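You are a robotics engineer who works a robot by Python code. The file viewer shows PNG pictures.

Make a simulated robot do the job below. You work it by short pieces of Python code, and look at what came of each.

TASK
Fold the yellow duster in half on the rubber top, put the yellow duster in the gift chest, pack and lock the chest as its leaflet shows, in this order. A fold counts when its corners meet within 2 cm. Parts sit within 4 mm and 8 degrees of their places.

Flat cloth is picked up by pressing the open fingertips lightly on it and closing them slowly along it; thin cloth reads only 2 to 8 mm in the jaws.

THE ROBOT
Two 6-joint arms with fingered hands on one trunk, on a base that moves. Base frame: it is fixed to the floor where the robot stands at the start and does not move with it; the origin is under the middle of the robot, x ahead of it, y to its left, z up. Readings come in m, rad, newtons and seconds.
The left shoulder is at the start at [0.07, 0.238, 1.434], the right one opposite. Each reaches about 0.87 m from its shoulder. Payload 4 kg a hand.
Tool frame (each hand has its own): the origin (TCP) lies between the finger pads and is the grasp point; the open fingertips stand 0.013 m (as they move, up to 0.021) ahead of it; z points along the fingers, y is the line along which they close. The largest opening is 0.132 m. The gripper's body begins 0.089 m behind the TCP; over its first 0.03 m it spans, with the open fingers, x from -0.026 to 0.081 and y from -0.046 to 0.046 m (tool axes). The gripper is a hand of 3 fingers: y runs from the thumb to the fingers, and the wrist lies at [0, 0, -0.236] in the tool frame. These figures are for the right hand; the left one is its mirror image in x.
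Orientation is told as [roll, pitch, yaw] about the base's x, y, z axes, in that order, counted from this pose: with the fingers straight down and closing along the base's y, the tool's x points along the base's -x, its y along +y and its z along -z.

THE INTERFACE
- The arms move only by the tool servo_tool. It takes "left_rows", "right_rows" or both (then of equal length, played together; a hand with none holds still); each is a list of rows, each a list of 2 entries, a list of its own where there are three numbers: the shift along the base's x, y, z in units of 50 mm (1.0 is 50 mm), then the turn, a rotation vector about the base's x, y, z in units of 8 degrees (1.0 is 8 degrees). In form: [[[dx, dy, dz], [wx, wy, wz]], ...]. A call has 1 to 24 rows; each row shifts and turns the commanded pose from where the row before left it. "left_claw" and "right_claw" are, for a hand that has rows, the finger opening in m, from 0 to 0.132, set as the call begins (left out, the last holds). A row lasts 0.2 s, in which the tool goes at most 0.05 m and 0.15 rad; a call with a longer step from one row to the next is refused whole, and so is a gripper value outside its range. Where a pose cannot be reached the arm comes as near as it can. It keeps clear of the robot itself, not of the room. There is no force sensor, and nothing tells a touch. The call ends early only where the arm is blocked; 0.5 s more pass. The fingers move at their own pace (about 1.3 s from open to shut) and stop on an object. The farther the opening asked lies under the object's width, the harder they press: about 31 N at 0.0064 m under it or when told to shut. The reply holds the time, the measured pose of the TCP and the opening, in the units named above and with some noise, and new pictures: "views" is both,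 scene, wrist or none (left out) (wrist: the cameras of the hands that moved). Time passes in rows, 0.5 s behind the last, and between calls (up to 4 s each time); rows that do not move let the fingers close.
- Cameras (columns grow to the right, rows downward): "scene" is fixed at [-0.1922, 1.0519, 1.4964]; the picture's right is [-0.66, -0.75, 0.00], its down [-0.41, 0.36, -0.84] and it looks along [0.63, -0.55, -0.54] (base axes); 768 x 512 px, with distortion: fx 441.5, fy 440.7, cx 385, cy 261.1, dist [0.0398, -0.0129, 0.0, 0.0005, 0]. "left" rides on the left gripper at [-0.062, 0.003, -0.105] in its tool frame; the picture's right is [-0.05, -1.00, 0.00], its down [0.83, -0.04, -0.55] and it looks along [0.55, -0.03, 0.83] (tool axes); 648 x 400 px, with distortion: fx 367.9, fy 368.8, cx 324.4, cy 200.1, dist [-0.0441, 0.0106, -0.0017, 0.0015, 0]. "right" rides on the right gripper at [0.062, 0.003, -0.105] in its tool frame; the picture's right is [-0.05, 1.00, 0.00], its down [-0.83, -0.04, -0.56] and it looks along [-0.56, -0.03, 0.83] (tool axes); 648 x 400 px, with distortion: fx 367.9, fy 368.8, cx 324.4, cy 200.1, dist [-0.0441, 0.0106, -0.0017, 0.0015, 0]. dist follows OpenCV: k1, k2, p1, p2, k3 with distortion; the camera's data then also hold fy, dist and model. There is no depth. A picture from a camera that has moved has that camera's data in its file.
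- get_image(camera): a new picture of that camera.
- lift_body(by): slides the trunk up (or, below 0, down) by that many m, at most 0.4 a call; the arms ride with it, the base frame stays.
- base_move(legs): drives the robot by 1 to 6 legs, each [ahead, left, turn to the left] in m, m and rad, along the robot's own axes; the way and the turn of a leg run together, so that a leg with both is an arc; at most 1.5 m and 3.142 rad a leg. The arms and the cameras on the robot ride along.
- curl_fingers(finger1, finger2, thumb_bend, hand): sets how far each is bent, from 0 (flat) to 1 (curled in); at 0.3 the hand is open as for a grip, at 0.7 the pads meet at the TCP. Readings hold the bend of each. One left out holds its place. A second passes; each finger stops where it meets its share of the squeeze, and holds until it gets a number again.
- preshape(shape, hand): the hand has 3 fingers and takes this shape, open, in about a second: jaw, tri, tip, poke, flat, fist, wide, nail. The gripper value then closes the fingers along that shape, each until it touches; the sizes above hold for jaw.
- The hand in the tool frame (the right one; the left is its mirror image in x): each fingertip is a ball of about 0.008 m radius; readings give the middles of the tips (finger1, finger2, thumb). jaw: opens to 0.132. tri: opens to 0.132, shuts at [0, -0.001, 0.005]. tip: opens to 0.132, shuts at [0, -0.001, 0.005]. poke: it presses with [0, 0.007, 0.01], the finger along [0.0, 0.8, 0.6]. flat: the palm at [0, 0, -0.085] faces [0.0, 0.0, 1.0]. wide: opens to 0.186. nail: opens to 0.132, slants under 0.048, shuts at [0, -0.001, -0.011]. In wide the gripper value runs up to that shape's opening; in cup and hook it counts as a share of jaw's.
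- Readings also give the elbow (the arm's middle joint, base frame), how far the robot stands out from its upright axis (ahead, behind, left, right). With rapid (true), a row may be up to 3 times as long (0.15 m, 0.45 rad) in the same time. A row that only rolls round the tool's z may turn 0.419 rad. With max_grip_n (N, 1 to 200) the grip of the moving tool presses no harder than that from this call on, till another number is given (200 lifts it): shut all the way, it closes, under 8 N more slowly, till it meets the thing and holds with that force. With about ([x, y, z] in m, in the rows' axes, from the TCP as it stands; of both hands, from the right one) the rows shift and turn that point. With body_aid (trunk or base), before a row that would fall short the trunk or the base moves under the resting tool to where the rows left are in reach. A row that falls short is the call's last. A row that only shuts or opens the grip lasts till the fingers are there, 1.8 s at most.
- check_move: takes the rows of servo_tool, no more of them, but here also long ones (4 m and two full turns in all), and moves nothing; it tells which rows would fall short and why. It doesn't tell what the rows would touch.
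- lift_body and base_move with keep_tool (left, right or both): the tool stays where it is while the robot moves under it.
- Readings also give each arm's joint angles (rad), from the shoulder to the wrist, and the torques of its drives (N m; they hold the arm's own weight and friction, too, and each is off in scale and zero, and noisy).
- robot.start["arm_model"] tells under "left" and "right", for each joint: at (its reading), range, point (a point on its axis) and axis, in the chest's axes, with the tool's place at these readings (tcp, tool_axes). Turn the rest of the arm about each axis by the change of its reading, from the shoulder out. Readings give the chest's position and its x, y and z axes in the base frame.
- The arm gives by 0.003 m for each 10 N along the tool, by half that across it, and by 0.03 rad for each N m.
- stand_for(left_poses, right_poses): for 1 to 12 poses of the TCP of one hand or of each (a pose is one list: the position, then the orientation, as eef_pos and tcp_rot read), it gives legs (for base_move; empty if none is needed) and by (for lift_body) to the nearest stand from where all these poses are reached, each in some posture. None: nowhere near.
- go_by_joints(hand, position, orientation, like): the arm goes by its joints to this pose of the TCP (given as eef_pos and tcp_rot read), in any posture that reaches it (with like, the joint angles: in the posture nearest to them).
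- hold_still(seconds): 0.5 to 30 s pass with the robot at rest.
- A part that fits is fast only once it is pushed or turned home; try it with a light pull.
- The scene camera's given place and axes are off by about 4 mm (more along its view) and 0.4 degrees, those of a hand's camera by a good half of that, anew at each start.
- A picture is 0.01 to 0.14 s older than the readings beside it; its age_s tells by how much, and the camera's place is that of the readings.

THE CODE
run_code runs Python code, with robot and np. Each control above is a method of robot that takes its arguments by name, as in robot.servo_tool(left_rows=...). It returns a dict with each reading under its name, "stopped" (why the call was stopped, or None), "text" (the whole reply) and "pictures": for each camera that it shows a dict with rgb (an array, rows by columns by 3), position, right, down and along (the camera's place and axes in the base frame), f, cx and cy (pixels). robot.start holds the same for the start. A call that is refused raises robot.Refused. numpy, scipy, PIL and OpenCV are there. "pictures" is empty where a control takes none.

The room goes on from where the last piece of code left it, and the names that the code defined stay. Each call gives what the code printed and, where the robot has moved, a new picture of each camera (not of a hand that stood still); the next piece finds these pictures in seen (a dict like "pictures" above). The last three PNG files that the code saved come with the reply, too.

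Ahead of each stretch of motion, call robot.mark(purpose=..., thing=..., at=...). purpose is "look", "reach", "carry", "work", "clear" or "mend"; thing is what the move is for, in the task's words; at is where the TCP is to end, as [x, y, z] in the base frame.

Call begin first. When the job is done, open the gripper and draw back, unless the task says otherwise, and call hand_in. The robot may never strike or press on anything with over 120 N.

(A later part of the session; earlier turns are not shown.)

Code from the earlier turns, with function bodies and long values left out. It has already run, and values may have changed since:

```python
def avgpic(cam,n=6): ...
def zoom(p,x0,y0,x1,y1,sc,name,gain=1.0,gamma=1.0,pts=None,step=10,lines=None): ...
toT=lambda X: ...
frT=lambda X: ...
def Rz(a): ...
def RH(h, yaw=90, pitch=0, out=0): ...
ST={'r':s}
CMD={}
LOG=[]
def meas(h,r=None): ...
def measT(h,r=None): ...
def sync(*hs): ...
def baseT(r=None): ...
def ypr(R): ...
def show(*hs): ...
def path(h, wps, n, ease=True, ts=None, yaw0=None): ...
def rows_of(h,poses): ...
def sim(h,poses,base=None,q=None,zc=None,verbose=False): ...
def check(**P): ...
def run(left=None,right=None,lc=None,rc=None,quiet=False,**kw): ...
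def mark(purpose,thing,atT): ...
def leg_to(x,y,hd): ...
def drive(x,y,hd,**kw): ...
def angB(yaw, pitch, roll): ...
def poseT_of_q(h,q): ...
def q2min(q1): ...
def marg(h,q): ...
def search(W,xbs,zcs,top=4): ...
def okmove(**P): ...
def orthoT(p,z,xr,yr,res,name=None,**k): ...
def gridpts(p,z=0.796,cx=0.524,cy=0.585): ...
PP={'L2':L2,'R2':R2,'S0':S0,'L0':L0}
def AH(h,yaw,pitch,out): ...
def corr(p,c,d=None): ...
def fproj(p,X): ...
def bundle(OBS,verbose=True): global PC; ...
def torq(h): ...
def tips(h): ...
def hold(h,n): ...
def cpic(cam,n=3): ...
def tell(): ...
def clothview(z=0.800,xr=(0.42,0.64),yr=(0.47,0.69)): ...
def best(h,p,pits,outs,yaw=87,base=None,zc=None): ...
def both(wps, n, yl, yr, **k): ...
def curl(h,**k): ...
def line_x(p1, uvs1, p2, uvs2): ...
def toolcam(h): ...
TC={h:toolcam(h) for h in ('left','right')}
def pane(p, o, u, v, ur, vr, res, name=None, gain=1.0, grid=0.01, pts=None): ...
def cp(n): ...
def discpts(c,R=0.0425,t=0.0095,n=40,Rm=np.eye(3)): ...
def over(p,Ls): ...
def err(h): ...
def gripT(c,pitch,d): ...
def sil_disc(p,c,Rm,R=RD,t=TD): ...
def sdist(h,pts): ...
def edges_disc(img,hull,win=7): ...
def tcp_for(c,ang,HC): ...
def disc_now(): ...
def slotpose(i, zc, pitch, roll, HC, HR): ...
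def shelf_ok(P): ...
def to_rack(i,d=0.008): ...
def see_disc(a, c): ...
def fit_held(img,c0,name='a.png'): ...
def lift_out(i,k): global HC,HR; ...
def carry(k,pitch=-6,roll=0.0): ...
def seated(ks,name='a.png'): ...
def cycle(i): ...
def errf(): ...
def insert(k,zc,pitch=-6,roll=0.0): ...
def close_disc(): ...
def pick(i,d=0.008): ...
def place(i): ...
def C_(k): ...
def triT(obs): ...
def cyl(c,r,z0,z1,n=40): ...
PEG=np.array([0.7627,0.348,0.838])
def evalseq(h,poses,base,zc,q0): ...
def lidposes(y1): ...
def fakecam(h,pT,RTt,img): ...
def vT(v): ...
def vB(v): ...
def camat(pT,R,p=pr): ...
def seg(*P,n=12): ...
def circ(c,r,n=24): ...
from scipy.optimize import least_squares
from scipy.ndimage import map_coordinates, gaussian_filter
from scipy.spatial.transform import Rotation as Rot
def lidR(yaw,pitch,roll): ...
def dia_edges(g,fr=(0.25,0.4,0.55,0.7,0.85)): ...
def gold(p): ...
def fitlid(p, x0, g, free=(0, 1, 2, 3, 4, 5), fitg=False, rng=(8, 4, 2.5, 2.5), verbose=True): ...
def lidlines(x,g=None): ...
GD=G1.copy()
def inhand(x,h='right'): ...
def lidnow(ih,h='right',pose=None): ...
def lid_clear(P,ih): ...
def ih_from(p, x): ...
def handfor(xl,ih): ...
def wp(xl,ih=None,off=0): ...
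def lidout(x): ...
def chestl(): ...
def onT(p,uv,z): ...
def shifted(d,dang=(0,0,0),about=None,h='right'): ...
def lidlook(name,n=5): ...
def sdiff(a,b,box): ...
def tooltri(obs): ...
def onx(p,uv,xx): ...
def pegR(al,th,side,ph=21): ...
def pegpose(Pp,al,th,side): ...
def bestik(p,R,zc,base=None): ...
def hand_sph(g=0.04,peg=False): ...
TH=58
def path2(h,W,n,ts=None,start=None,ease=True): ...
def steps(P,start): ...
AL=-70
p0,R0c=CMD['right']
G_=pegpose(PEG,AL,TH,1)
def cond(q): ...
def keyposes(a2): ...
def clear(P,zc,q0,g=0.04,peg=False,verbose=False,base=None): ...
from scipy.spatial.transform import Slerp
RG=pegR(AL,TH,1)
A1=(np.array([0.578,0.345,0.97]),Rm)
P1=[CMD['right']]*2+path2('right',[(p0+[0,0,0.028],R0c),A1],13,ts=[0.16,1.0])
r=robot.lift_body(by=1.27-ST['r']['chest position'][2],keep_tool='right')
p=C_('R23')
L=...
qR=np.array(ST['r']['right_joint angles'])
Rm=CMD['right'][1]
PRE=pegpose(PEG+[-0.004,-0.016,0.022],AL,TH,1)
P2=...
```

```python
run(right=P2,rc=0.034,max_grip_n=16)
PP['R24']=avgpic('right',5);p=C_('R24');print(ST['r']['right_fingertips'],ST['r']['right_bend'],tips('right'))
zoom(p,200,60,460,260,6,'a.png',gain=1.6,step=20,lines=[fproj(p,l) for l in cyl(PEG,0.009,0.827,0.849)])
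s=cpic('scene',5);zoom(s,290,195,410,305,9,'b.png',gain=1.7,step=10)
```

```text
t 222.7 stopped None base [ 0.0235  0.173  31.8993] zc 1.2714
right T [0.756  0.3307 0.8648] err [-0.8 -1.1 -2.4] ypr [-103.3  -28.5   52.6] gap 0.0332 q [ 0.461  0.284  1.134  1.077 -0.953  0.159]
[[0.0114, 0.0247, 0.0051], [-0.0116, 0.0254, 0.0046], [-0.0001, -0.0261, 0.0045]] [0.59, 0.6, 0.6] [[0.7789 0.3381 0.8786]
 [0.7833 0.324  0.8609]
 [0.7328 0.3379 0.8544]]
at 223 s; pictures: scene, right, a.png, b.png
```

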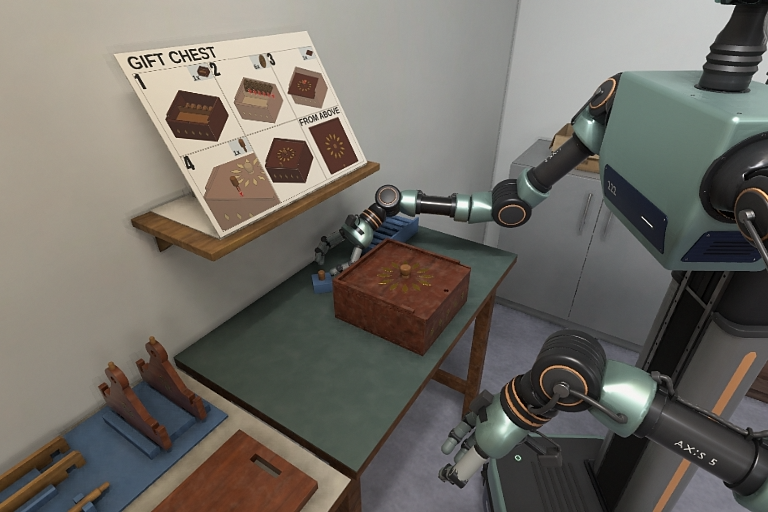

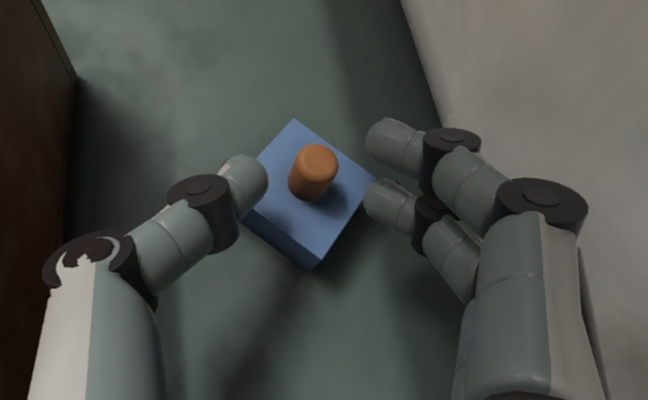

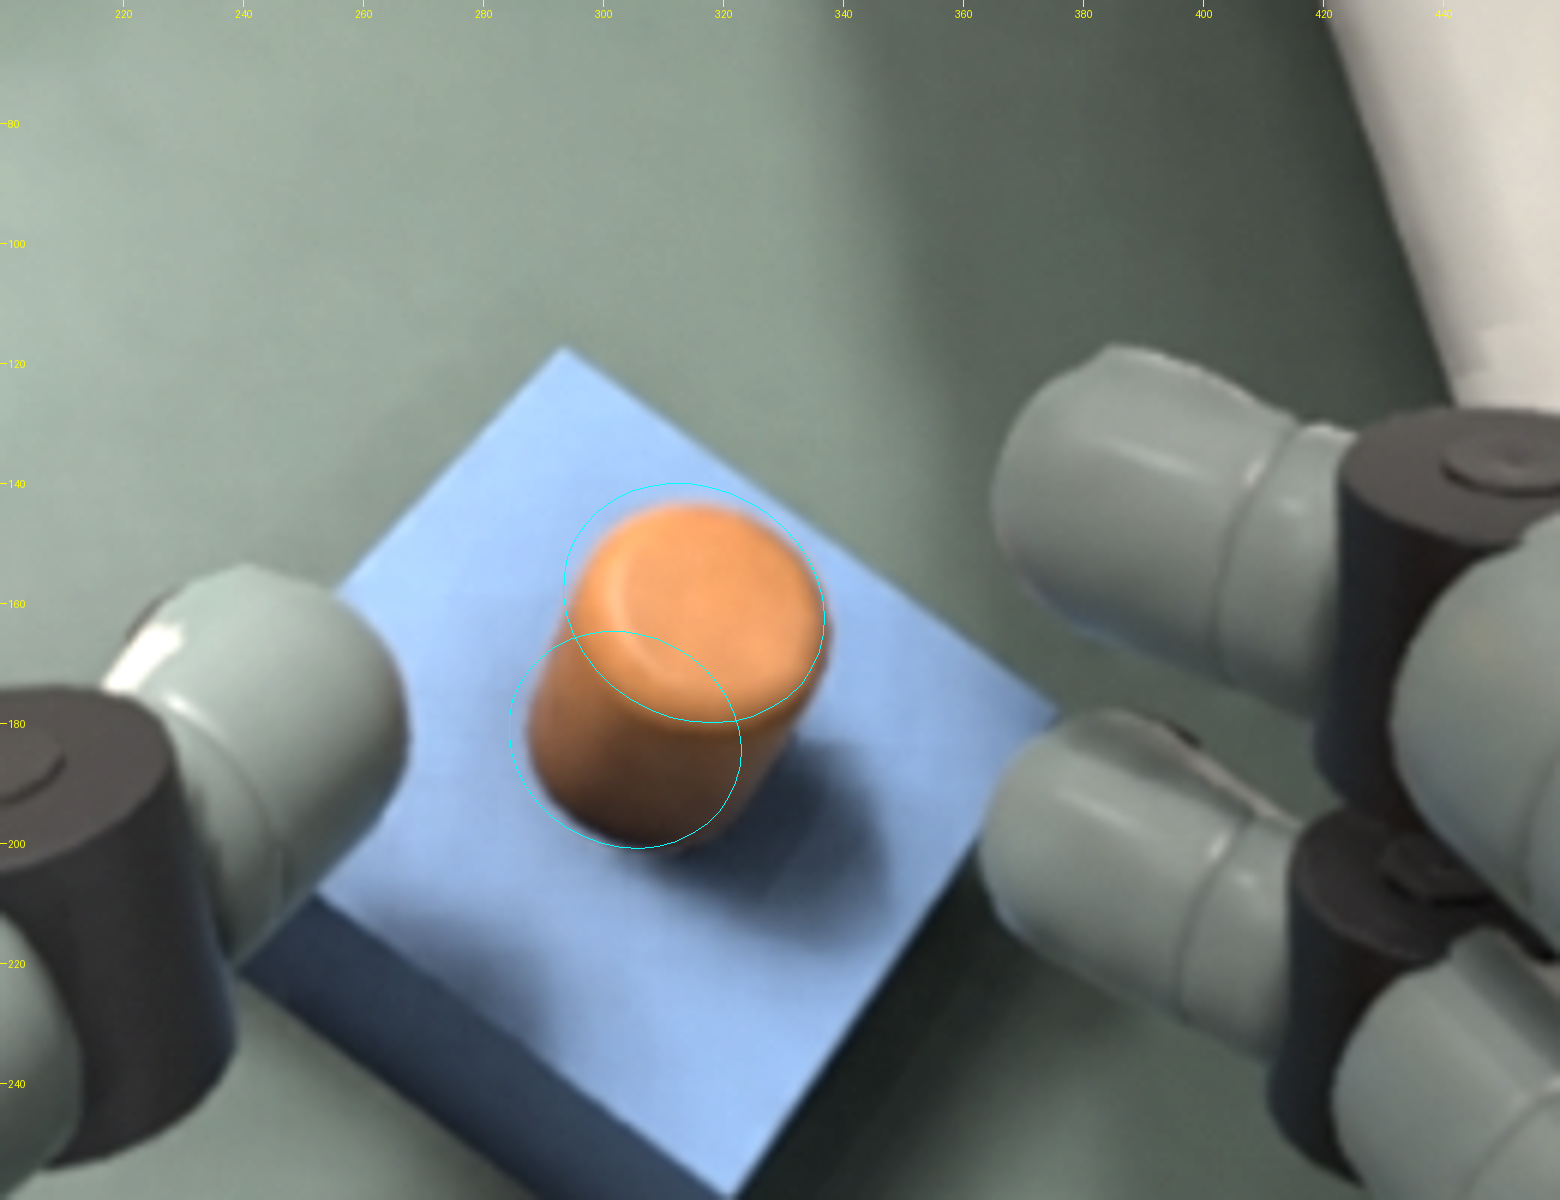

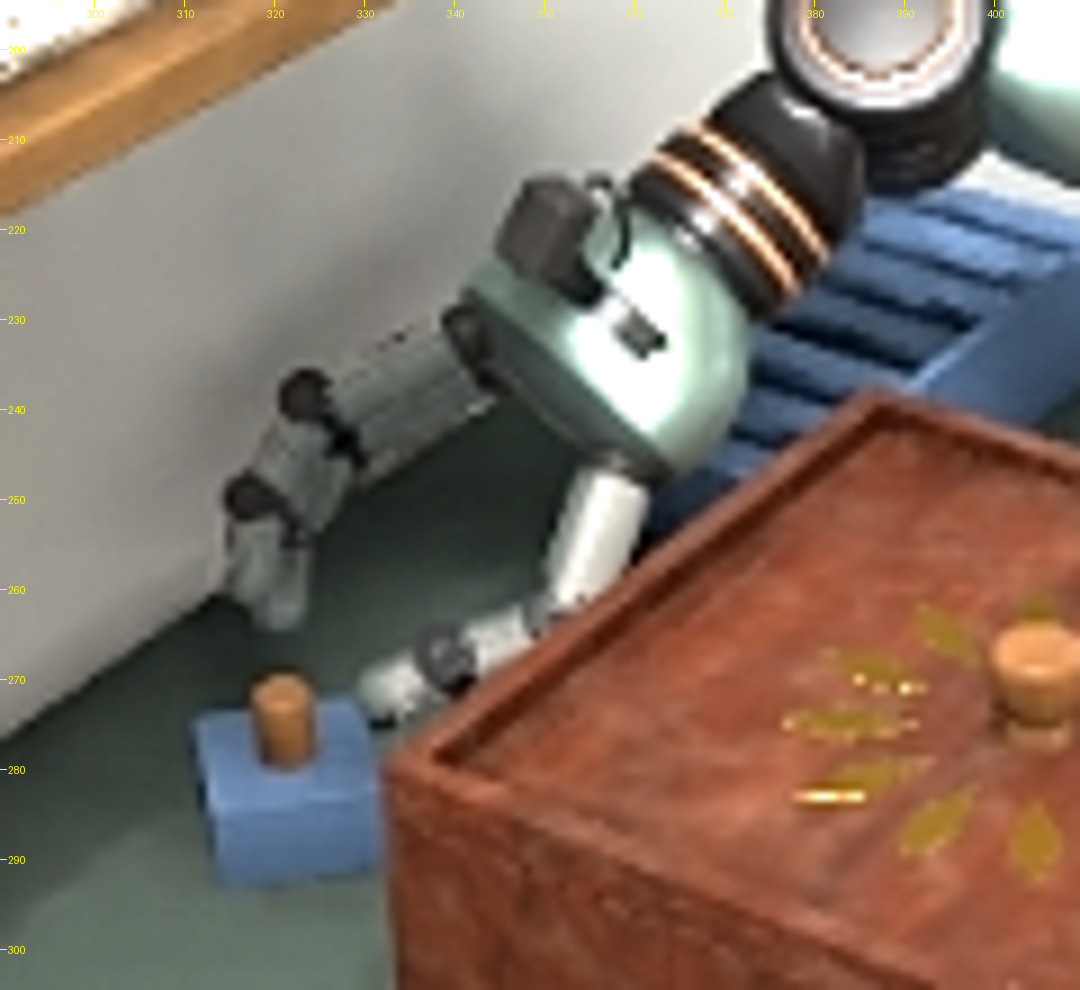

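```python
c1=triT({'R23':(471.5,59.5),'R24':(321.5,259)});c2=triT({'R23':(512.5,46),'R24':(376.3,178)})
for z in (0.8255,0.8265,0.8275):
    A=np.array([onT(p,uv,z) for uv in ((293.2,117.2),(376.3,178),(321.5,259))]);print(z,np.round(A,4).tolist(),np.round(np.linalg.norm(np.diff(A,axis=0),axis=1),4),(A[0]+A[2])/2)
from scipy.spatial import ConvexHull
def pegmodel(c,ax=(0,0,1),r=0.009,hh=0.011,ro=0.002,n=48):
    ax=np.array(ax,float);ax/=np.linalg.norm(ax);u=np.cross(ax,[1,0,0]);u/=np.linalg.norm(u);v=np.cross(ax,u);a=np.linspace(0,2*np.pi,n,endpoint=False);X=[]
    for t in np.radians([0,25,50,75,90]):
        for sg in (1,-1): X.append(np.array(c)+sg*(hh-ro+ro*np.sin(t))*ax+(r-ro+ro*np.cos(t))*(np.outer(np.cos(a),u)+np.outer(np.sin(a),v)))
    return np.concatenate(X)
def hull(p,X):
    U=fproj(p,frT(X));H=ConvexHull(U);return U[np.r_[H.vertices,H.vertices[0]]],H.equations
def orange(p):
    a=p['rgb'].astype(float);return gaussian_filter((a[...,0]-a[...,2])/(a.sum(2)/3+10),0.5)
from skimage import measure as skm
```

```text
[0.7649 0.3125 0.826 ] {'R23': [0.3, 0.4], 'R24': [-0.3, -0.1]}
[0.7988 0.3483 0.8273] {'R23': [0.3, 0.4], 'R24': [-0.3, -0.1]}
0.8255 [[0.7632, 0.3839, 0.8255], [0.7999, 0.349, 0.8255], [0.7652, 0.3126, 0.8255]] [0.0506 0.0503] [0.7642 0.3483 0.8255]
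0.8265 [[0.763, 0.3833, 0.8265], [0.7994, 0.3486, 0.8265], [0.7649, 0.3124, 0.8265]] [0.0503 0.05  ] [0.7639 0.3478 0.8265]
0.8275 [[0.7627, 0.3826, 0.8275], [0.7988, 0.3481, 0.8275], [0.7646, 0.3122, 0.8275]] [0.05   0.0497] [0.7636 0.3474 0.8275]
Traceback (most recent call last):
  File "code121", line 14, in <module>
    from skimage import measure as skm
ModuleNotFoundError: No module named 'skimage'
at 223 s; pictures: none, as the robot has not moved
```

```python
def edgefit(p,model,z0,sc,G=None,thr=0.25,s=4,its=3,mask=None):
    # model(z)->3D points (table frame); fits the convex outline to orange-inside edges
    G=orange(p) if G is None else G;z=np.array(z0,float)
    for it in range(its):
        U,E=hull(p,model(z));seglen=np.r_[0,np.cumsum(np.linalg.norm(np.diff(U,axis=0),axis=1))];t=np.arange(0,seglen[-1],2.0);u=np.c_[np.interp(t,seglen,U[:,0]),np.interp(t,seglen,U[:,1])]
        n=E[(u@E[:,:2].T+E[:,2]).argmax(1),:2];d=np.arange(-s-1,s+1.01,0.25);S=u[:,None]+d[None,:,None]*n[:,None]
        RB=gaussian_filter(p['rgb'].astype(float)[...,0]-p['rgb'].astype(float)[...,2],0.4)
        y=map_coordinates(RB,[S[...,1],S[...,0]],order=1);v=map_coordinates(G,[S[...,1],S[...,0]],order=1);gr=y[:,:-8]-y[:,8:];j=gr.argmax(1);ii=np.arange(len(j))
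        ok=(v[ii,j]-v[ii,j+8]>thr)&(j>0)&(j<gr.shape[1]-1)
        if mask is not None: ok&=mask(u)
        w=np.maximum(gr-0.7*gr.max(1)[:,None],0);tg=(u+((w*d[4:-4]).sum(1)/(w.sum(1)+1e-9))[:,None]*n)[ok]
        def f(z):
            U,E=hull(p,model(z));return (tg@E[:,:2].T+E[:,2]).max(1)
        R_=least_squares(f,z,x_scale=sc,loss='soft_l1',f_scale=0.4,diff_step=None);z=R_.x
    print('fit',np.round(z,4),'n',len(tg),'rms %.2f'%np.sqrt(np.mean(R_.fun**2)));return z,tg
zz,tg=edgefit(p,lambda z:pegmodel((z[0],z[1],0.8265+z[3]),r=z[2],hh=z[3]),(0.7635,0.3478,0.009,0.011),[1e-3]*4)
pm,Rm_=measT('right');TP=np.array(ST['r']['right_fingertips'])
def ballouts(p,X,r=0.008):
    L=[]
    for c in X:
        d=c-toT(p['position']);d/=np.linalg.norm(d);u=np.cross(d,[0,0,1.]);u/=np.linalg.norm(u);v=np.cross(d,u);a=np.linspace(0,2*np.pi,30);L.append(fproj(p,frT(c+r*(np.outer(np.cos(a),u)+np.outer(np.sin(a),v)))))
    return L
TCR=dict(TC['right'])
def toolpts(p,Xt):
    Rc=np.array([vT(p[k]) for k in ('right','down','along')]);Tc=np.array([TCR[k] for k in ('right','down','along')]);return toT(p['position'])+(np.array(Xt)-TCR['position'])@Tc.T@Rc
zoom(p,200,100,460,260,6,'a.png',gain=1.6,step=20,pts=tg,lines=[hull(p,pegmodel((zz[0],zz[1],0.8265+zz[3]),r=zz[2],hh=zz[3]))[0]]+ballouts(p,toolpts(p,TP)));print(toolpts(p,TP)-tips('right'))
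```

```text
fit [0.7636 0.3473 0.0089 0.0113] n 82 rms 0.21
[[ 0.0001 -0.0002 -0.0002]
 [ 0.     -0.0002 -0.0002]
 [ 0.     -0.0002 -0.    ]]
at 223 s; pictures: a.png
```

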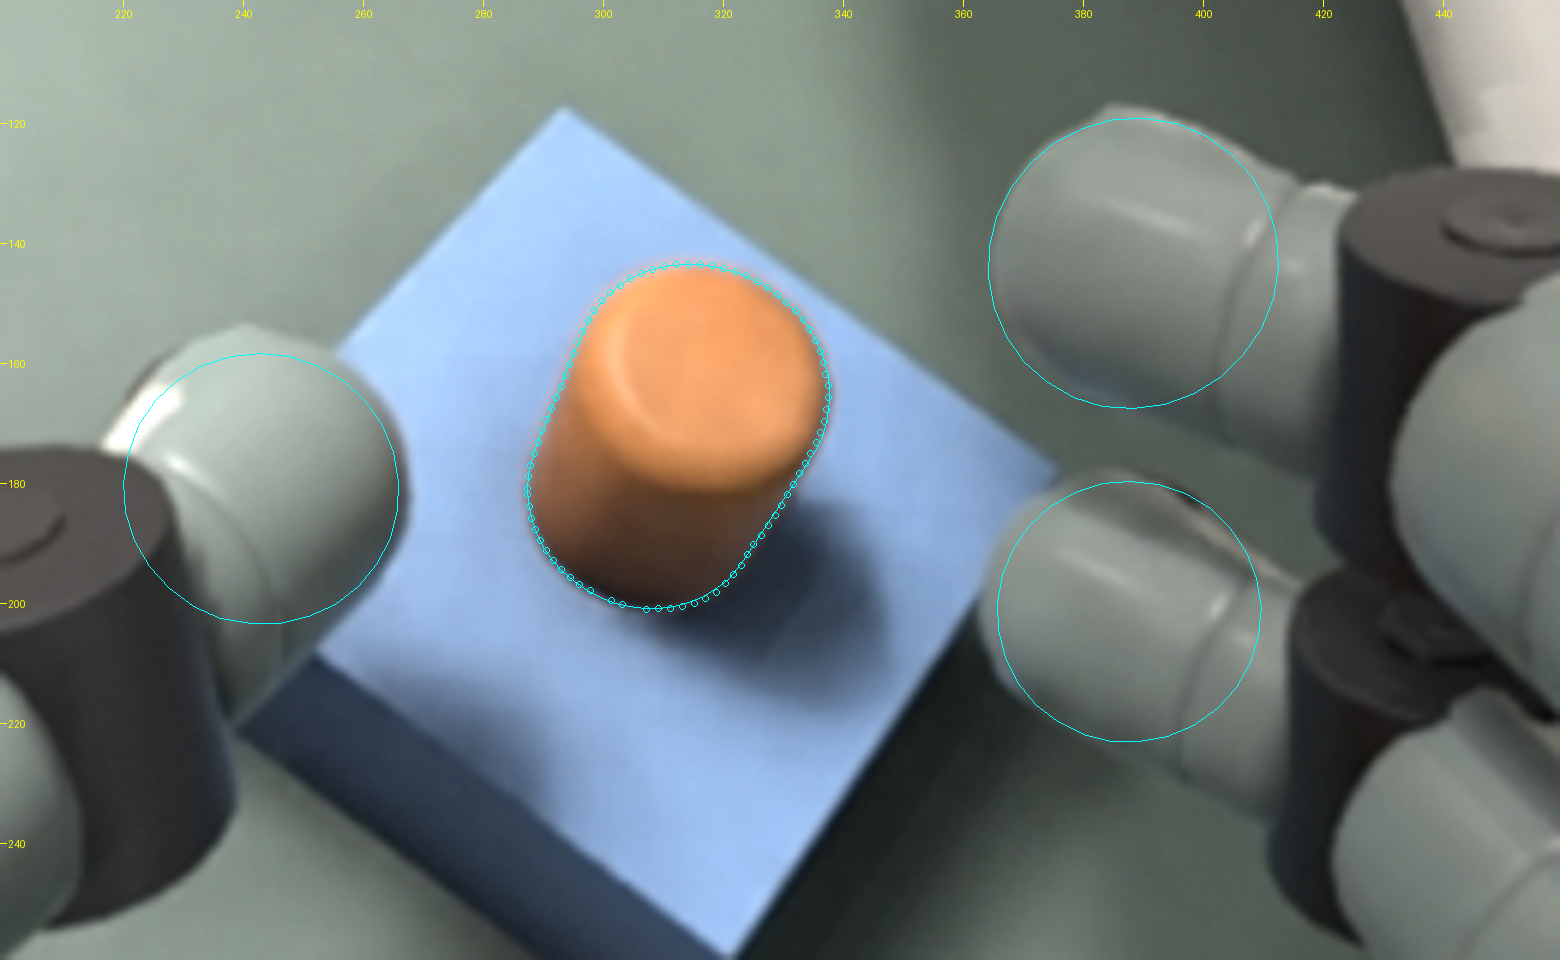

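```python
PEG=np.array([0.7636,0.3473,0.8392])
e=toolpts(p,[[0,0,0]])[0]-CMD['right'][0];print(e)
G_=pegpose(PEG-e,AL,TH,1)
P=path2('right',[G_],4);mark('reach','peg',G_[0])
run(right=P,rc=0.029)
PP['R25']=avgpic('right',5);p=C_('R25');TP=np.array(ST['r']['right_fingertips'])
zz,tg=edgefit(p,lambda z:pegmodel((z[0],z[1],z[2]),r=0.0089,hh=0.0112),(0.7636,0.3473,0.8377),[1e-3]*3)
z2,tg=edgefit(p,lambda z:pegmodel((z[0],z[1],0.8377),r=0.0089,hh=0.0112),(0.7636,0.3473),[1e-3]*2)
print('pinch mid',toolpts(p,[[-0.0059,-0.0005,0.0047]]),'tips',toolpts(p,TP))
zoom(p,200,100,460,280,6,'a.png',gain=1.6,step=20,pts=tg,lines=[hull(p,pegmodel(zz,r=0.0089,hh=0.0112))[0]]+ballouts(p,toolpts(p,TP)))
print(np.array([onT(p,uv,0.8265) for uv in ((293.2,117.2),)]))
```

```text
[-0.0008 -0.0013 -0.0025]
t 223.8 stopped None base [ 0.0235  0.173  31.8993] zc 1.2714
right T [0.762  0.3477 0.8473] err [-0.6 -0.7 -1.6] ypr [-103.2  -28.3   52.7] gap 0.0289 q [ 0.517  0.244  1.007  1.082 -0.913  0.08 ]
fit [0.7633 0.3492 0.8367] n 82 rms 0.25
fit [0.7629 0.3487] n 82 rms 0.36
pinch mid [[0.7632 0.349  0.8394]] tips [[0.7816 0.3561 0.8607]
 [0.7856 0.3426 0.8413]
 [0.7399 0.3555 0.8376]]
[[0.763  0.3893 0.8265]]
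at 224 s; pictures: scene, right, a.png
```

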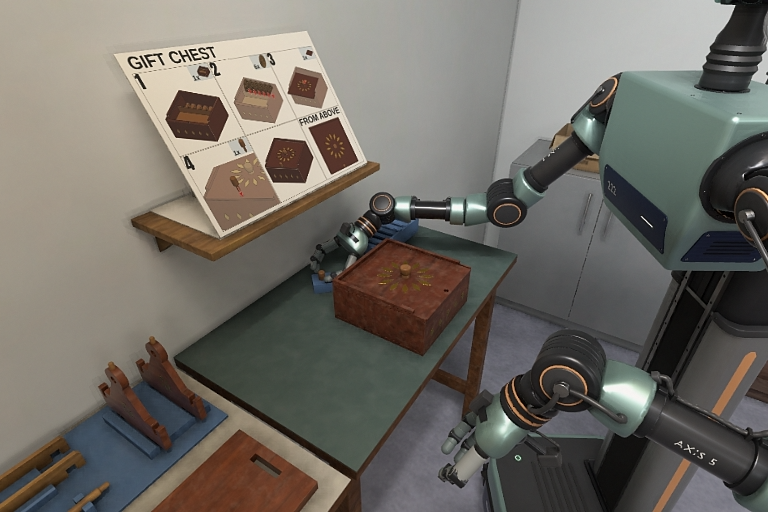

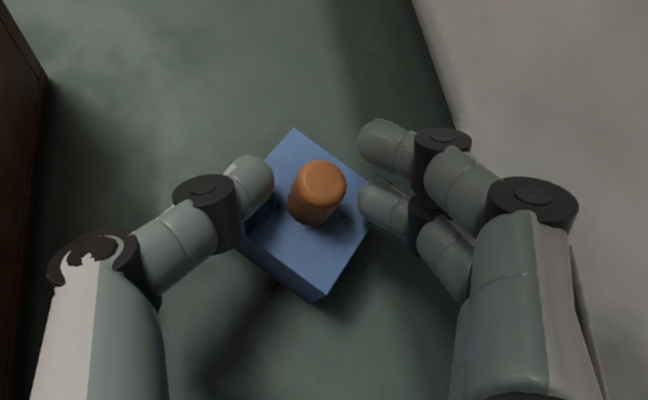

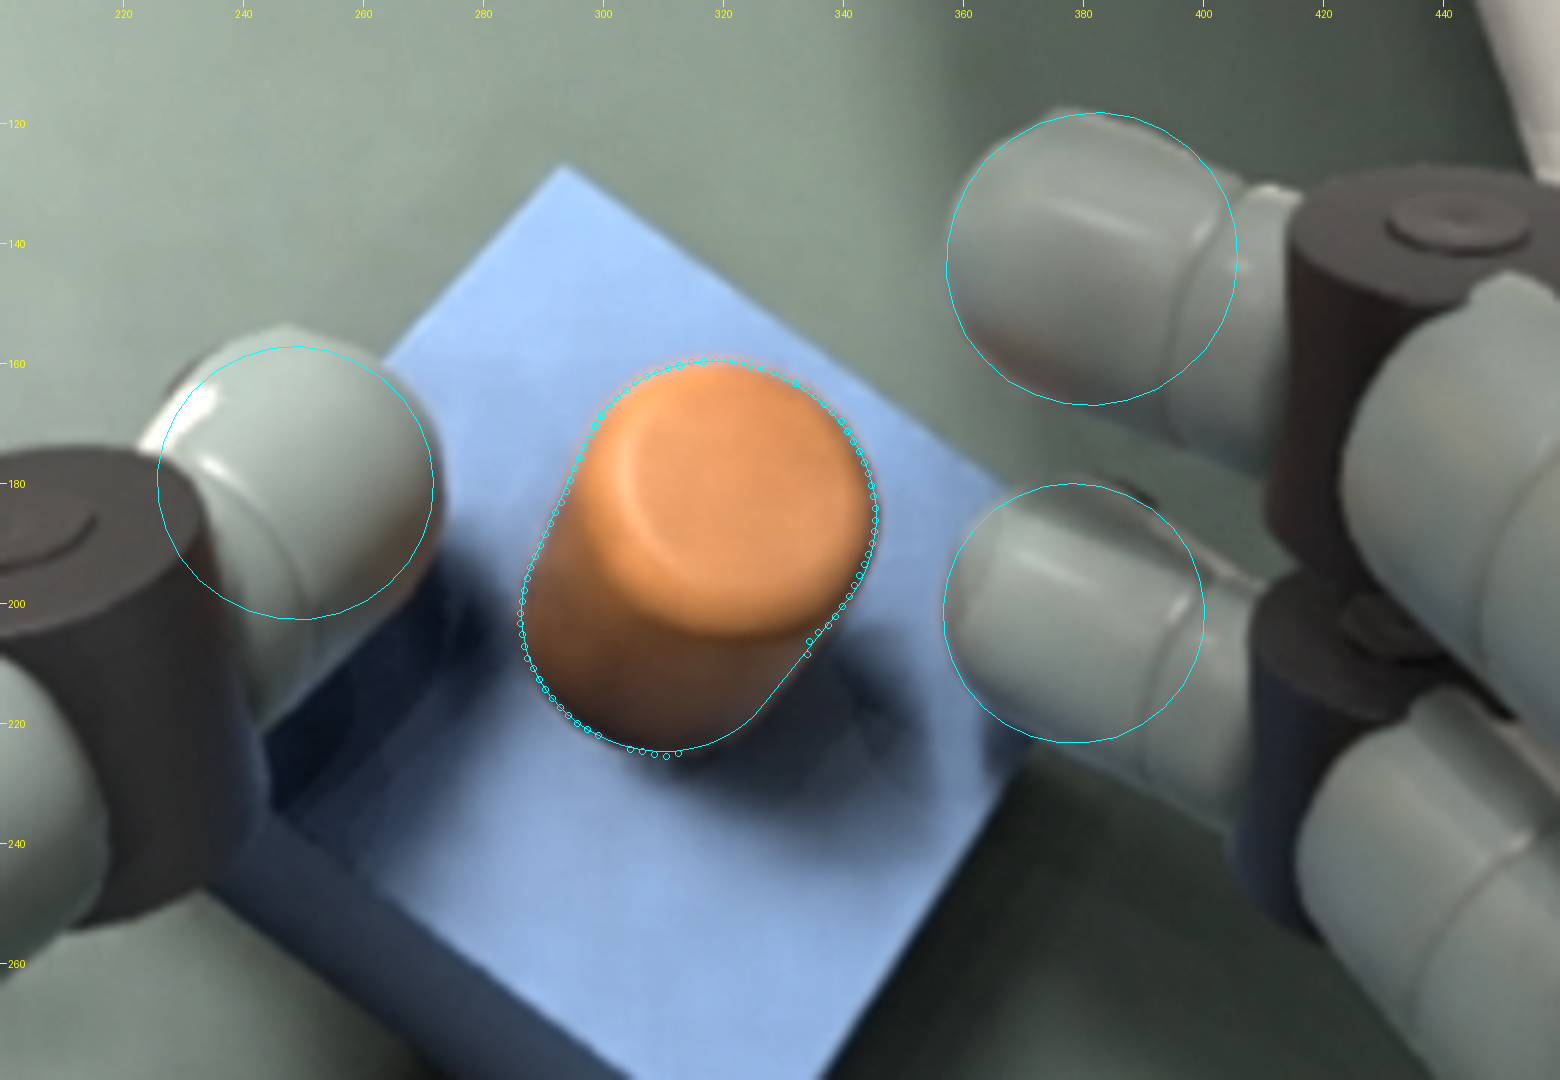

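```python
r=curl('right',finger2=0.72,thumb_bend=0.72);show('right');print(r['right_bend'],r['right_fingertips'],torq('right'))
def pegfit(p,c0,ax0=(0,0),mask=None,free_ax=True):
    if free_ax: z,tg=edgefit(p,lambda z:pegmodel((z[0],z[1],c0[2]),(z[2],z[3],1),r=0.0089,hh=0.0112),(c0[0],c0[1],*ax0),[1e-3,1e-3,0.05,0.05],mask=mask);return np.r_[z[:2],c0[2]],np.r_[z[2:],1],tg
    z,tg=edgefit(p,lambda z:pegmodel(z,(*ax0,1),r=0.0089,hh=0.0112),c0,[1e-3]*3,mask=mask);return z,np.r_[ax0,1],tg
PP['R26']=avgpic('right',5);p=C_('R26');TP=np.array(ST['r']['right_fingertips']);print(toolpts(p,TP))
c,ax,tg=pegfit(p,(0.7633,0.3492,0.837))
zoom(p,200,100,460,280,6,'a.png',gain=1.6,step=20,pts=tg,lines=[hull(p,pegmodel(c,ax,r=0.0089,hh=0.0112))[0]]+ballouts(p,toolpts(p,TP)))
```

```text
t 225.1 stopped None base [ 0.0235  0.173  31.8993] zc 1.2714
right T [0.7619 0.3475 0.8475] err [-0.7 -1.  -1.4] ypr [-103.5  -28.7   52.5] gap 0.016 q [ 0.515  0.244  1.009  1.08  -0.913  0.082]
[0.61, 0.62, 0.7] [[0.0121, 0.0223, 0.0044], [-0.0125, 0.0209, 0.008], [-0.0002, -0.0061, 0.0041]] [13.23  3.47  6.84  0.24  0.59 -0.15]
[[0.7816 0.3557 0.861 ]
 [0.7854 0.3443 0.8393]
 [0.7568 0.3522 0.8428]]
numpy/_core/fromnumeric.py:3860: RuntimeWarning: Mean of empty slice.
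  return _methods._mean(a, axis=axis, dtype=dtype,
numpy/_core/_methods.py:144: RuntimeWarning: invalid value encountered in scalar divide
  ret = ret.dtype.type(ret / rcount)
fit [0.7633 0.3492 0.     0.    ] n 0 rms nan
at 225 s; pictures: scene, right, a.png
```

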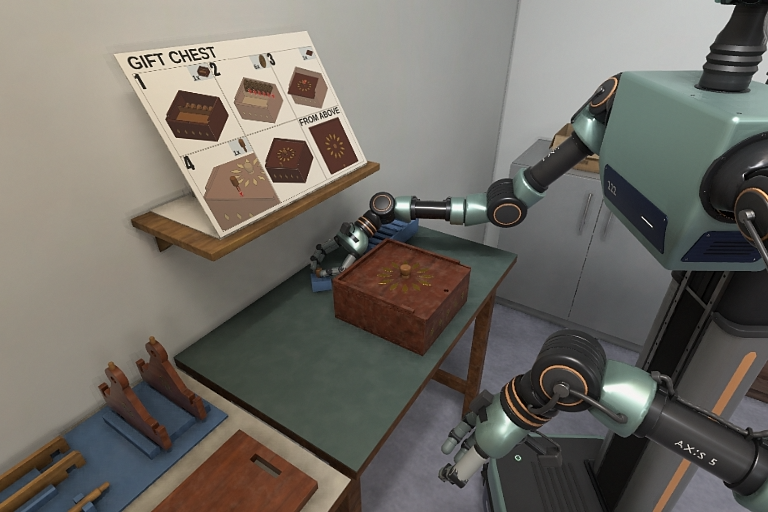

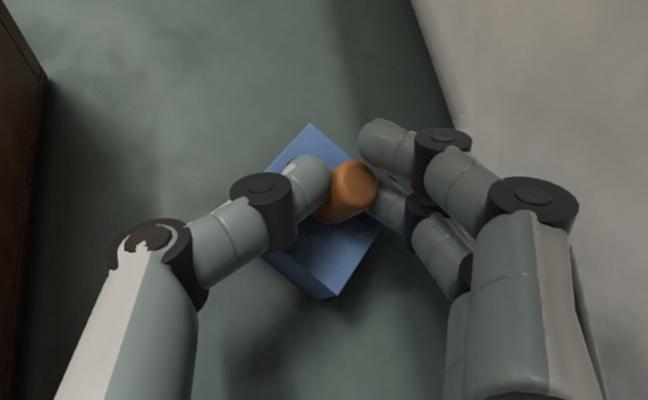

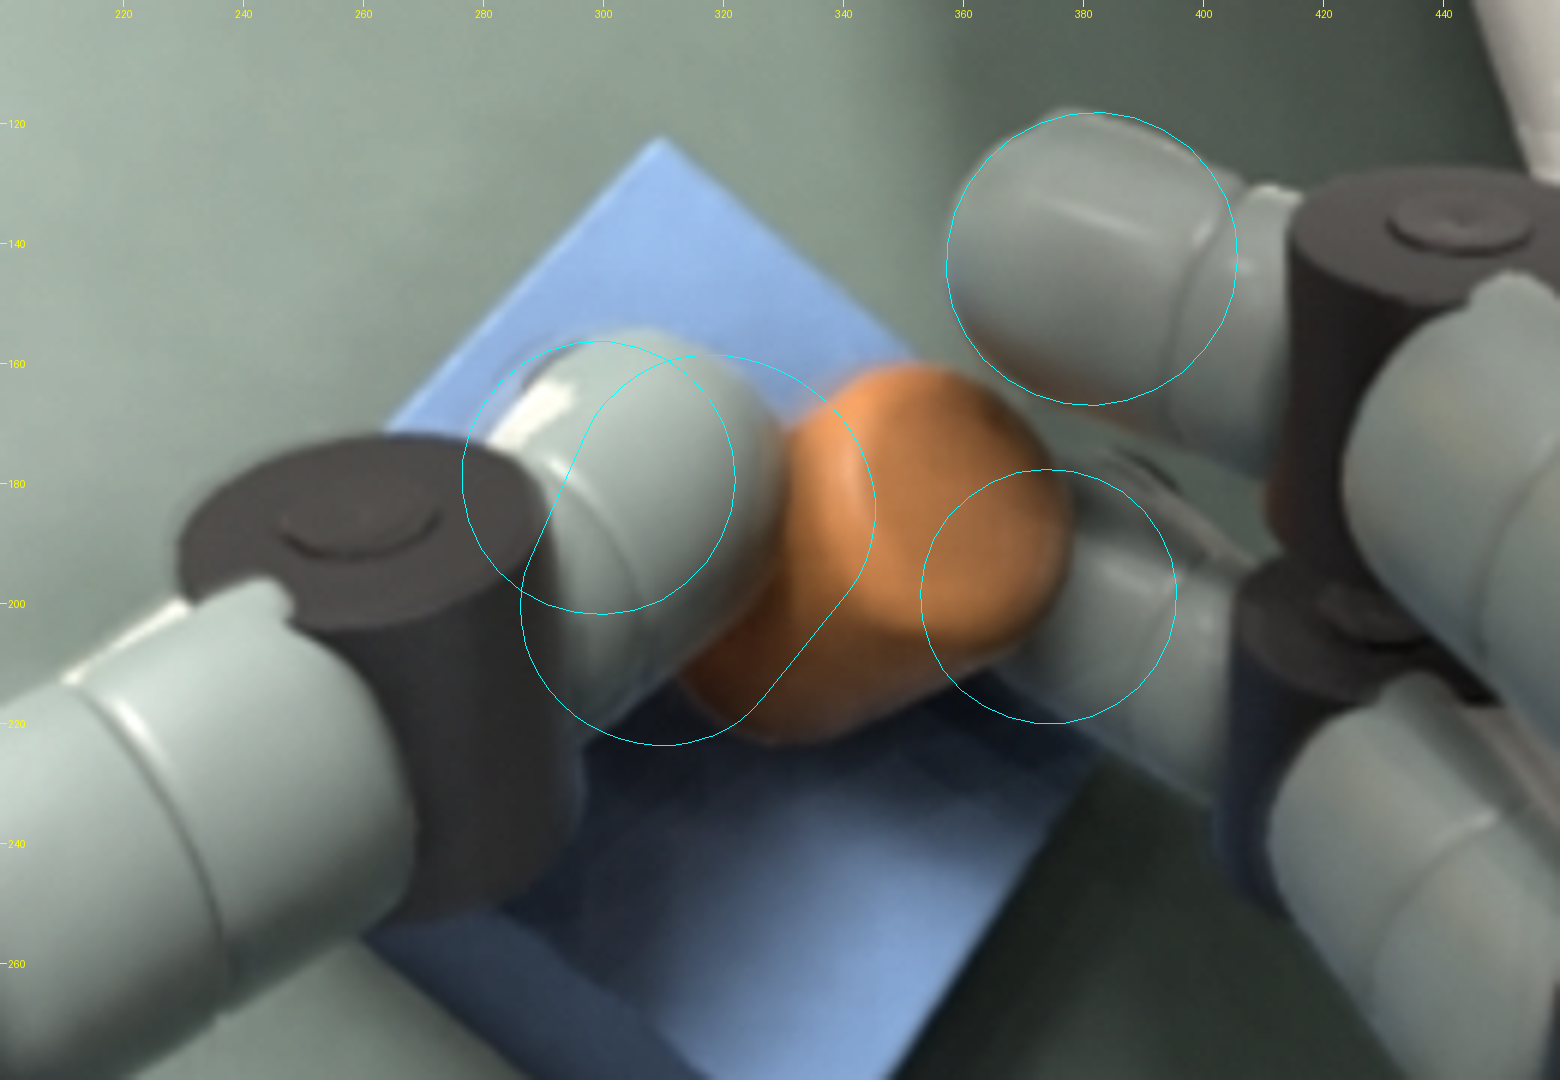

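```python
mark('mend','peg',G_[0])
r=curl('right',thumb_bend=0.66);show('right');print(r['right_bend'],r['right_fingertips'],torq('right'))
PP['R27']=avgpic('right',5);p=C_('R27');TP=np.array(ST['r']['right_fingertips']);print(toolpts(p,TP))
zoom(p,200,100,460,320,5.5,'a.png',gain=1.6,step=20,lines=[hull(p,pegmodel((0.7633,0.3492,0.837),r=0.0089,hh=0.0112))[0]]+ballouts(p,toolpts(p,TP)))
s=cpic('scene',5);zoom(s,295,245,355,305,15,'b.png',gain=1.7,step=10)
```

```text
t 226.6 stopped None base [ 0.0235  0.173  31.8993] zc 1.2714
right T [0.762  0.3475 0.8475] err [-0.5 -0.9 -1.4] ypr [-103.4  -28.6   52.7] gap 0.0255 q [ 0.515  0.244  1.009  1.08  -0.913  0.082]
[0.61, 0.6, 0.66] [[0.0121, 0.0223, 0.0044], [-0.0121, 0.0226, 0.0074], [0.0005, -0.0164, 0.0044]] [13.07  2.83  6.84  0.32  0.51 -0.17]
[[0.7816 0.356  0.861 ]
 [0.7868 0.344  0.8404]
 [0.7471 0.3545 0.8401]]
at 227 s; pictures: scene, right, a.png, b.png
```

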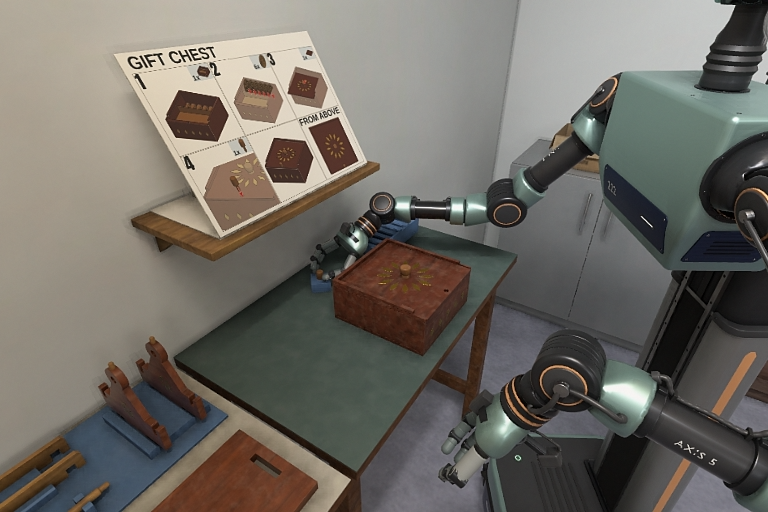

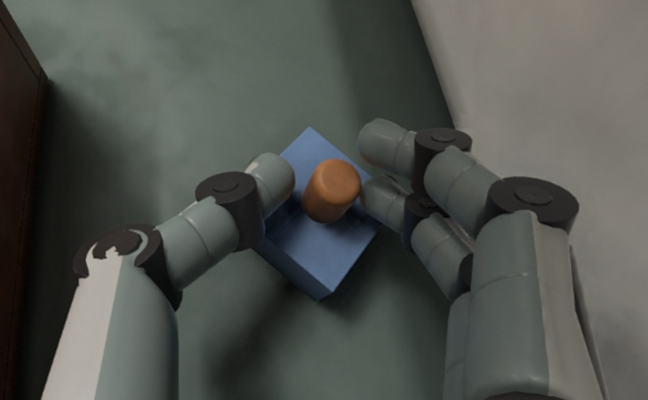

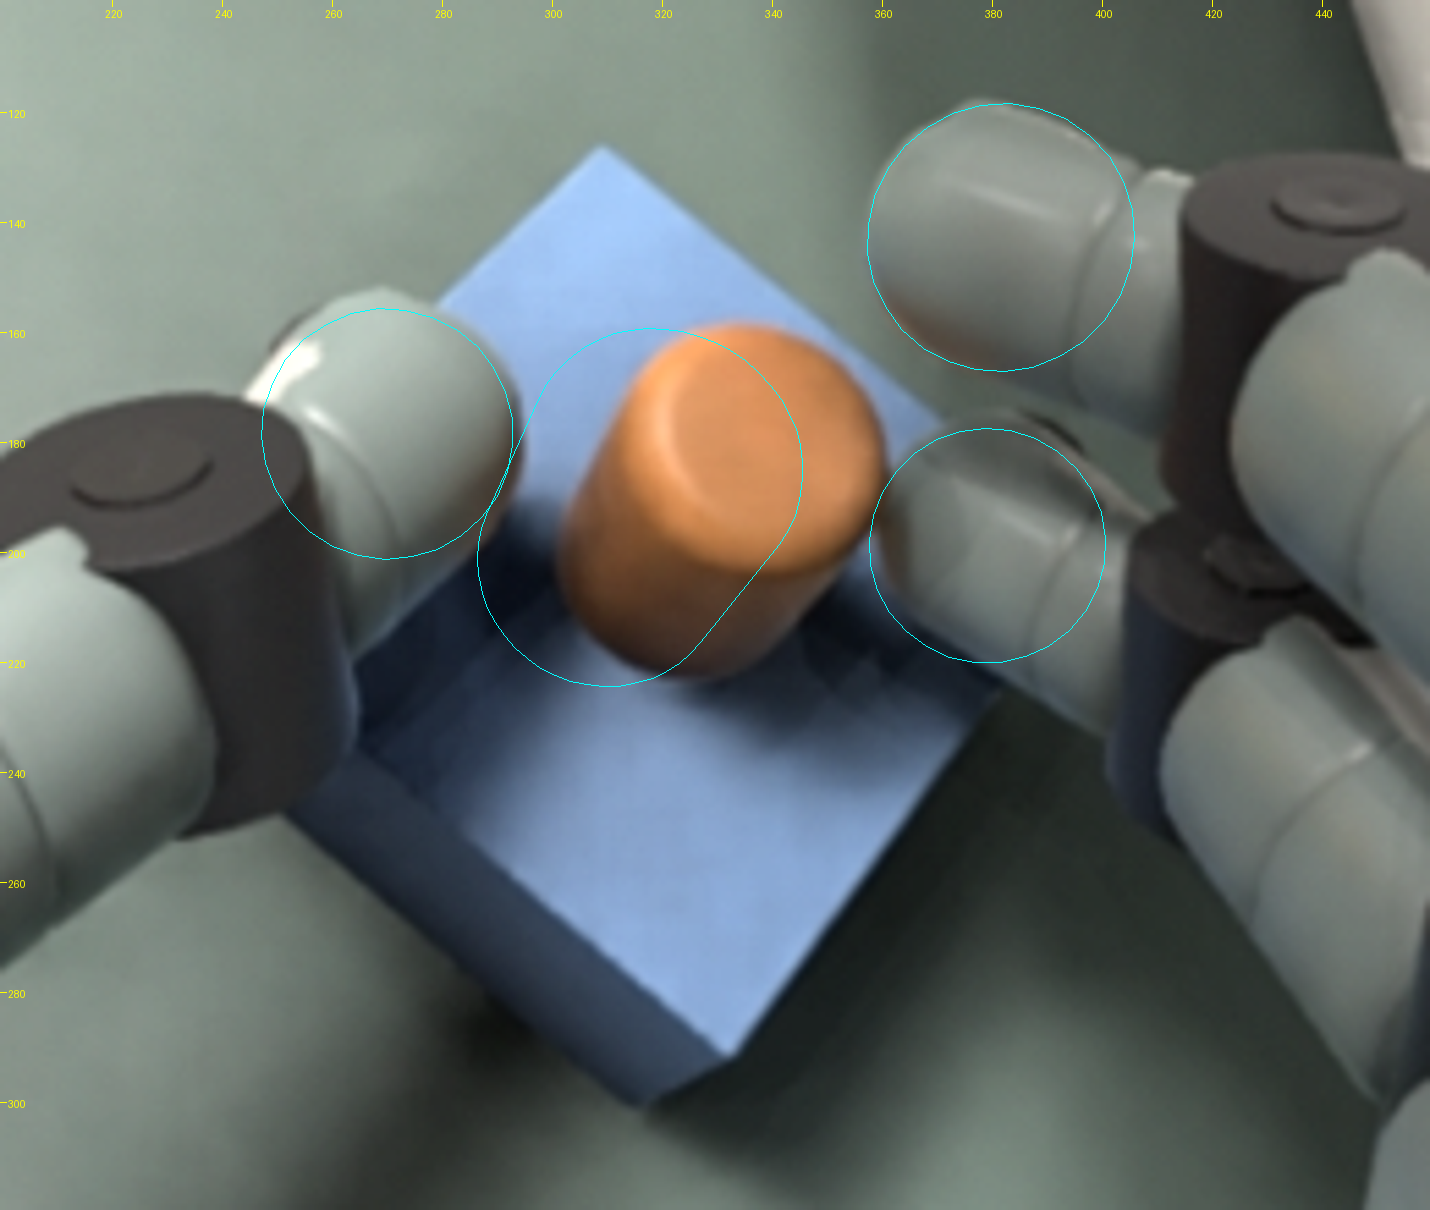

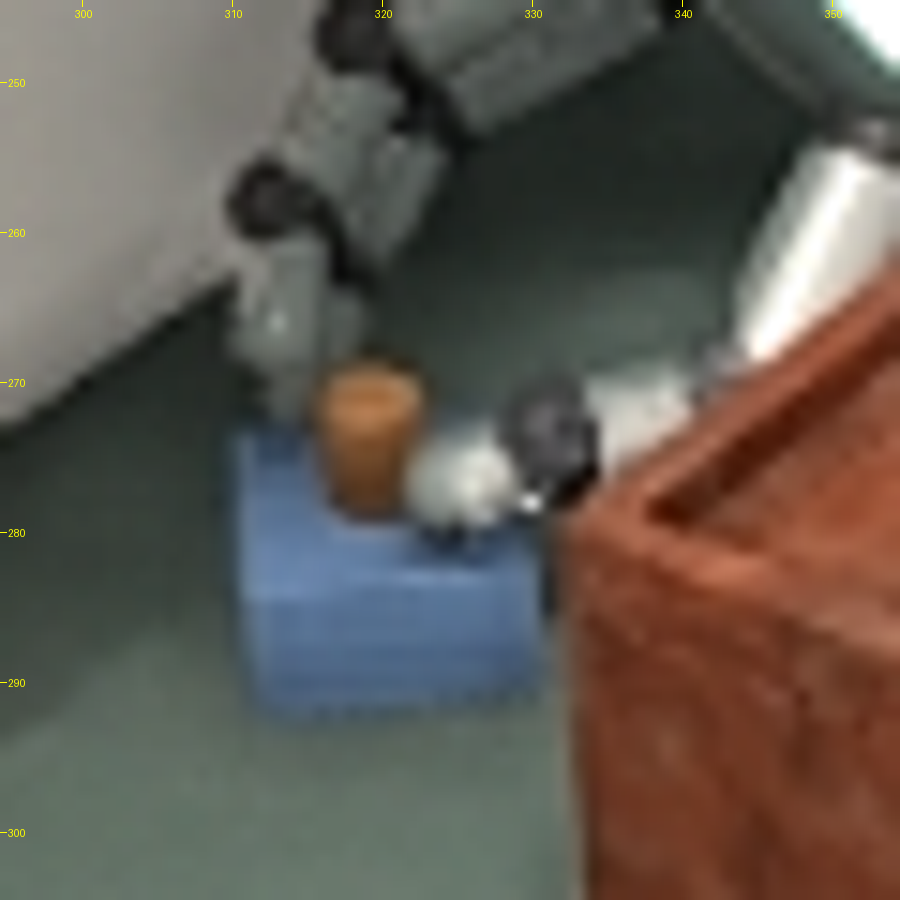

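```python
c,ax,tg=pegfit(p,(0.7685,0.3485,0.8368),mask=lambda u:~((u[:,0]>352)&(u[:,1]>180)))
c2_,ax2,tg=pegfit(p,c,free_ax=False,mask=lambda u:~((u[:,0]>352)&(u[:,1]>180)))
A=np.array([onT(p,uv,0.8256) for uv in ((309,125.5),(332.5,291.5))]);print(A,A.mean(0),np.linalg.norm(A[0]-A[1]))
for yy in (0.003,0.004,0.005,0.006): print(yy,toolpts(p,[[-0.0059,yy,0.0047]]))
```

```text
fit [0.7693 0.3494 0.0005 0.0102] n 74 rms 0.14
fit [0.7692 0.3492 0.8371] n 71 rms 0.17
[[0.7699 0.3856 0.8256]
 [0.7671 0.3145 0.8256]] [0.7685 0.35   0.8256] 0.0712245895650033
0.003 [[0.7665 0.3483 0.8408]]
0.004 [[0.7675 0.3481 0.8411]]
0.005 [[0.7684 0.348  0.8414]]
0.006 [[0.7693 0.3479 0.8417]]
at 227 s; pictures: none, as the robot has not moved
```

```python
p0,R0c=CMD['right']
P=path2('right',[(p0+[0.0057,0.0004,-0.0003],R0c)],2)
run(right=P,max_grip_n=20)
p=cpic('right',3);c,ax,tg=pegfit(p,(0.7692,0.3493,0.837),free_ax=False,mask=lambda u:u[:,0]>292);m=toolpts(p,[[-0.0059,-0.0005,0.0047]])[0];print('offset',m-c)
if np.hypot(*(m-c)[:2])<0.0012:
    r=curl('right',finger2=0.69,thumb_bend=0.672);show('right');print(r['right_bend'],r['right_fingertips'],torq('right'))
PP['R28']=avgpic('right',5);p=C_('R28');TP=np.array(ST['r']['right_fingertips']);print(toolpts(p,TP))
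c,ax,tg=pegfit(p,c,mask=lambda u:(abs((u-[316,190])@np.array([-0.36,0.93]))>20))
zoom(p,200,100,460,320,5.5,'a.png',gain=1.6,step=20,pts=tg,lines=[hull(p,pegmodel(c,ax,r=0.0089,hh=0.0112))[0]]+ballouts(p,toolpts(p,TP)))
```

```text
t 227.5 stopped None base [ 0.0235  0.173  31.8993] zc 1.2715
right T [0.7682 0.3485 0.8474] err [-0.  -0.3 -1.2] ypr [-103.3  -28.5   52.7] gap 0.025 q [ 0.543  0.244  0.962  1.093 -0.909  0.056]
fit [0.7709 0.3475 0.8374] n 73 rms 0.47
offset [-0.001   0.0002  0.0013]
t 228.7 stopped None base [ 0.0235  0.173  31.8993] zc 1.2714
right T [0.7686 0.3484 0.8473] err [ 0.4 -0.4 -1.3] ypr [-103.3  -28.6   52.7] gap 0.025 q [ 0.543  0.244  0.962  1.093 -0.908  0.056]
[0.61, 0.68, 0.65] [[0.0121, 0.0223, 0.0044], [-0.0121, 0.0112, 0.0063], [0.0005, -0.0164, 0.0044]] [12.73  2.81  6.29  0.25  0.37 -0.15]
[[0.7885 0.3548 0.8599]
 [0.7826 0.3436 0.8365]
 [0.754  0.3534 0.8391]]
fit [ 0.7682  0.3471  0.0587 -0.0196] n 40 rms 0.14
at 229 s; pictures: scene, right, a.png
```

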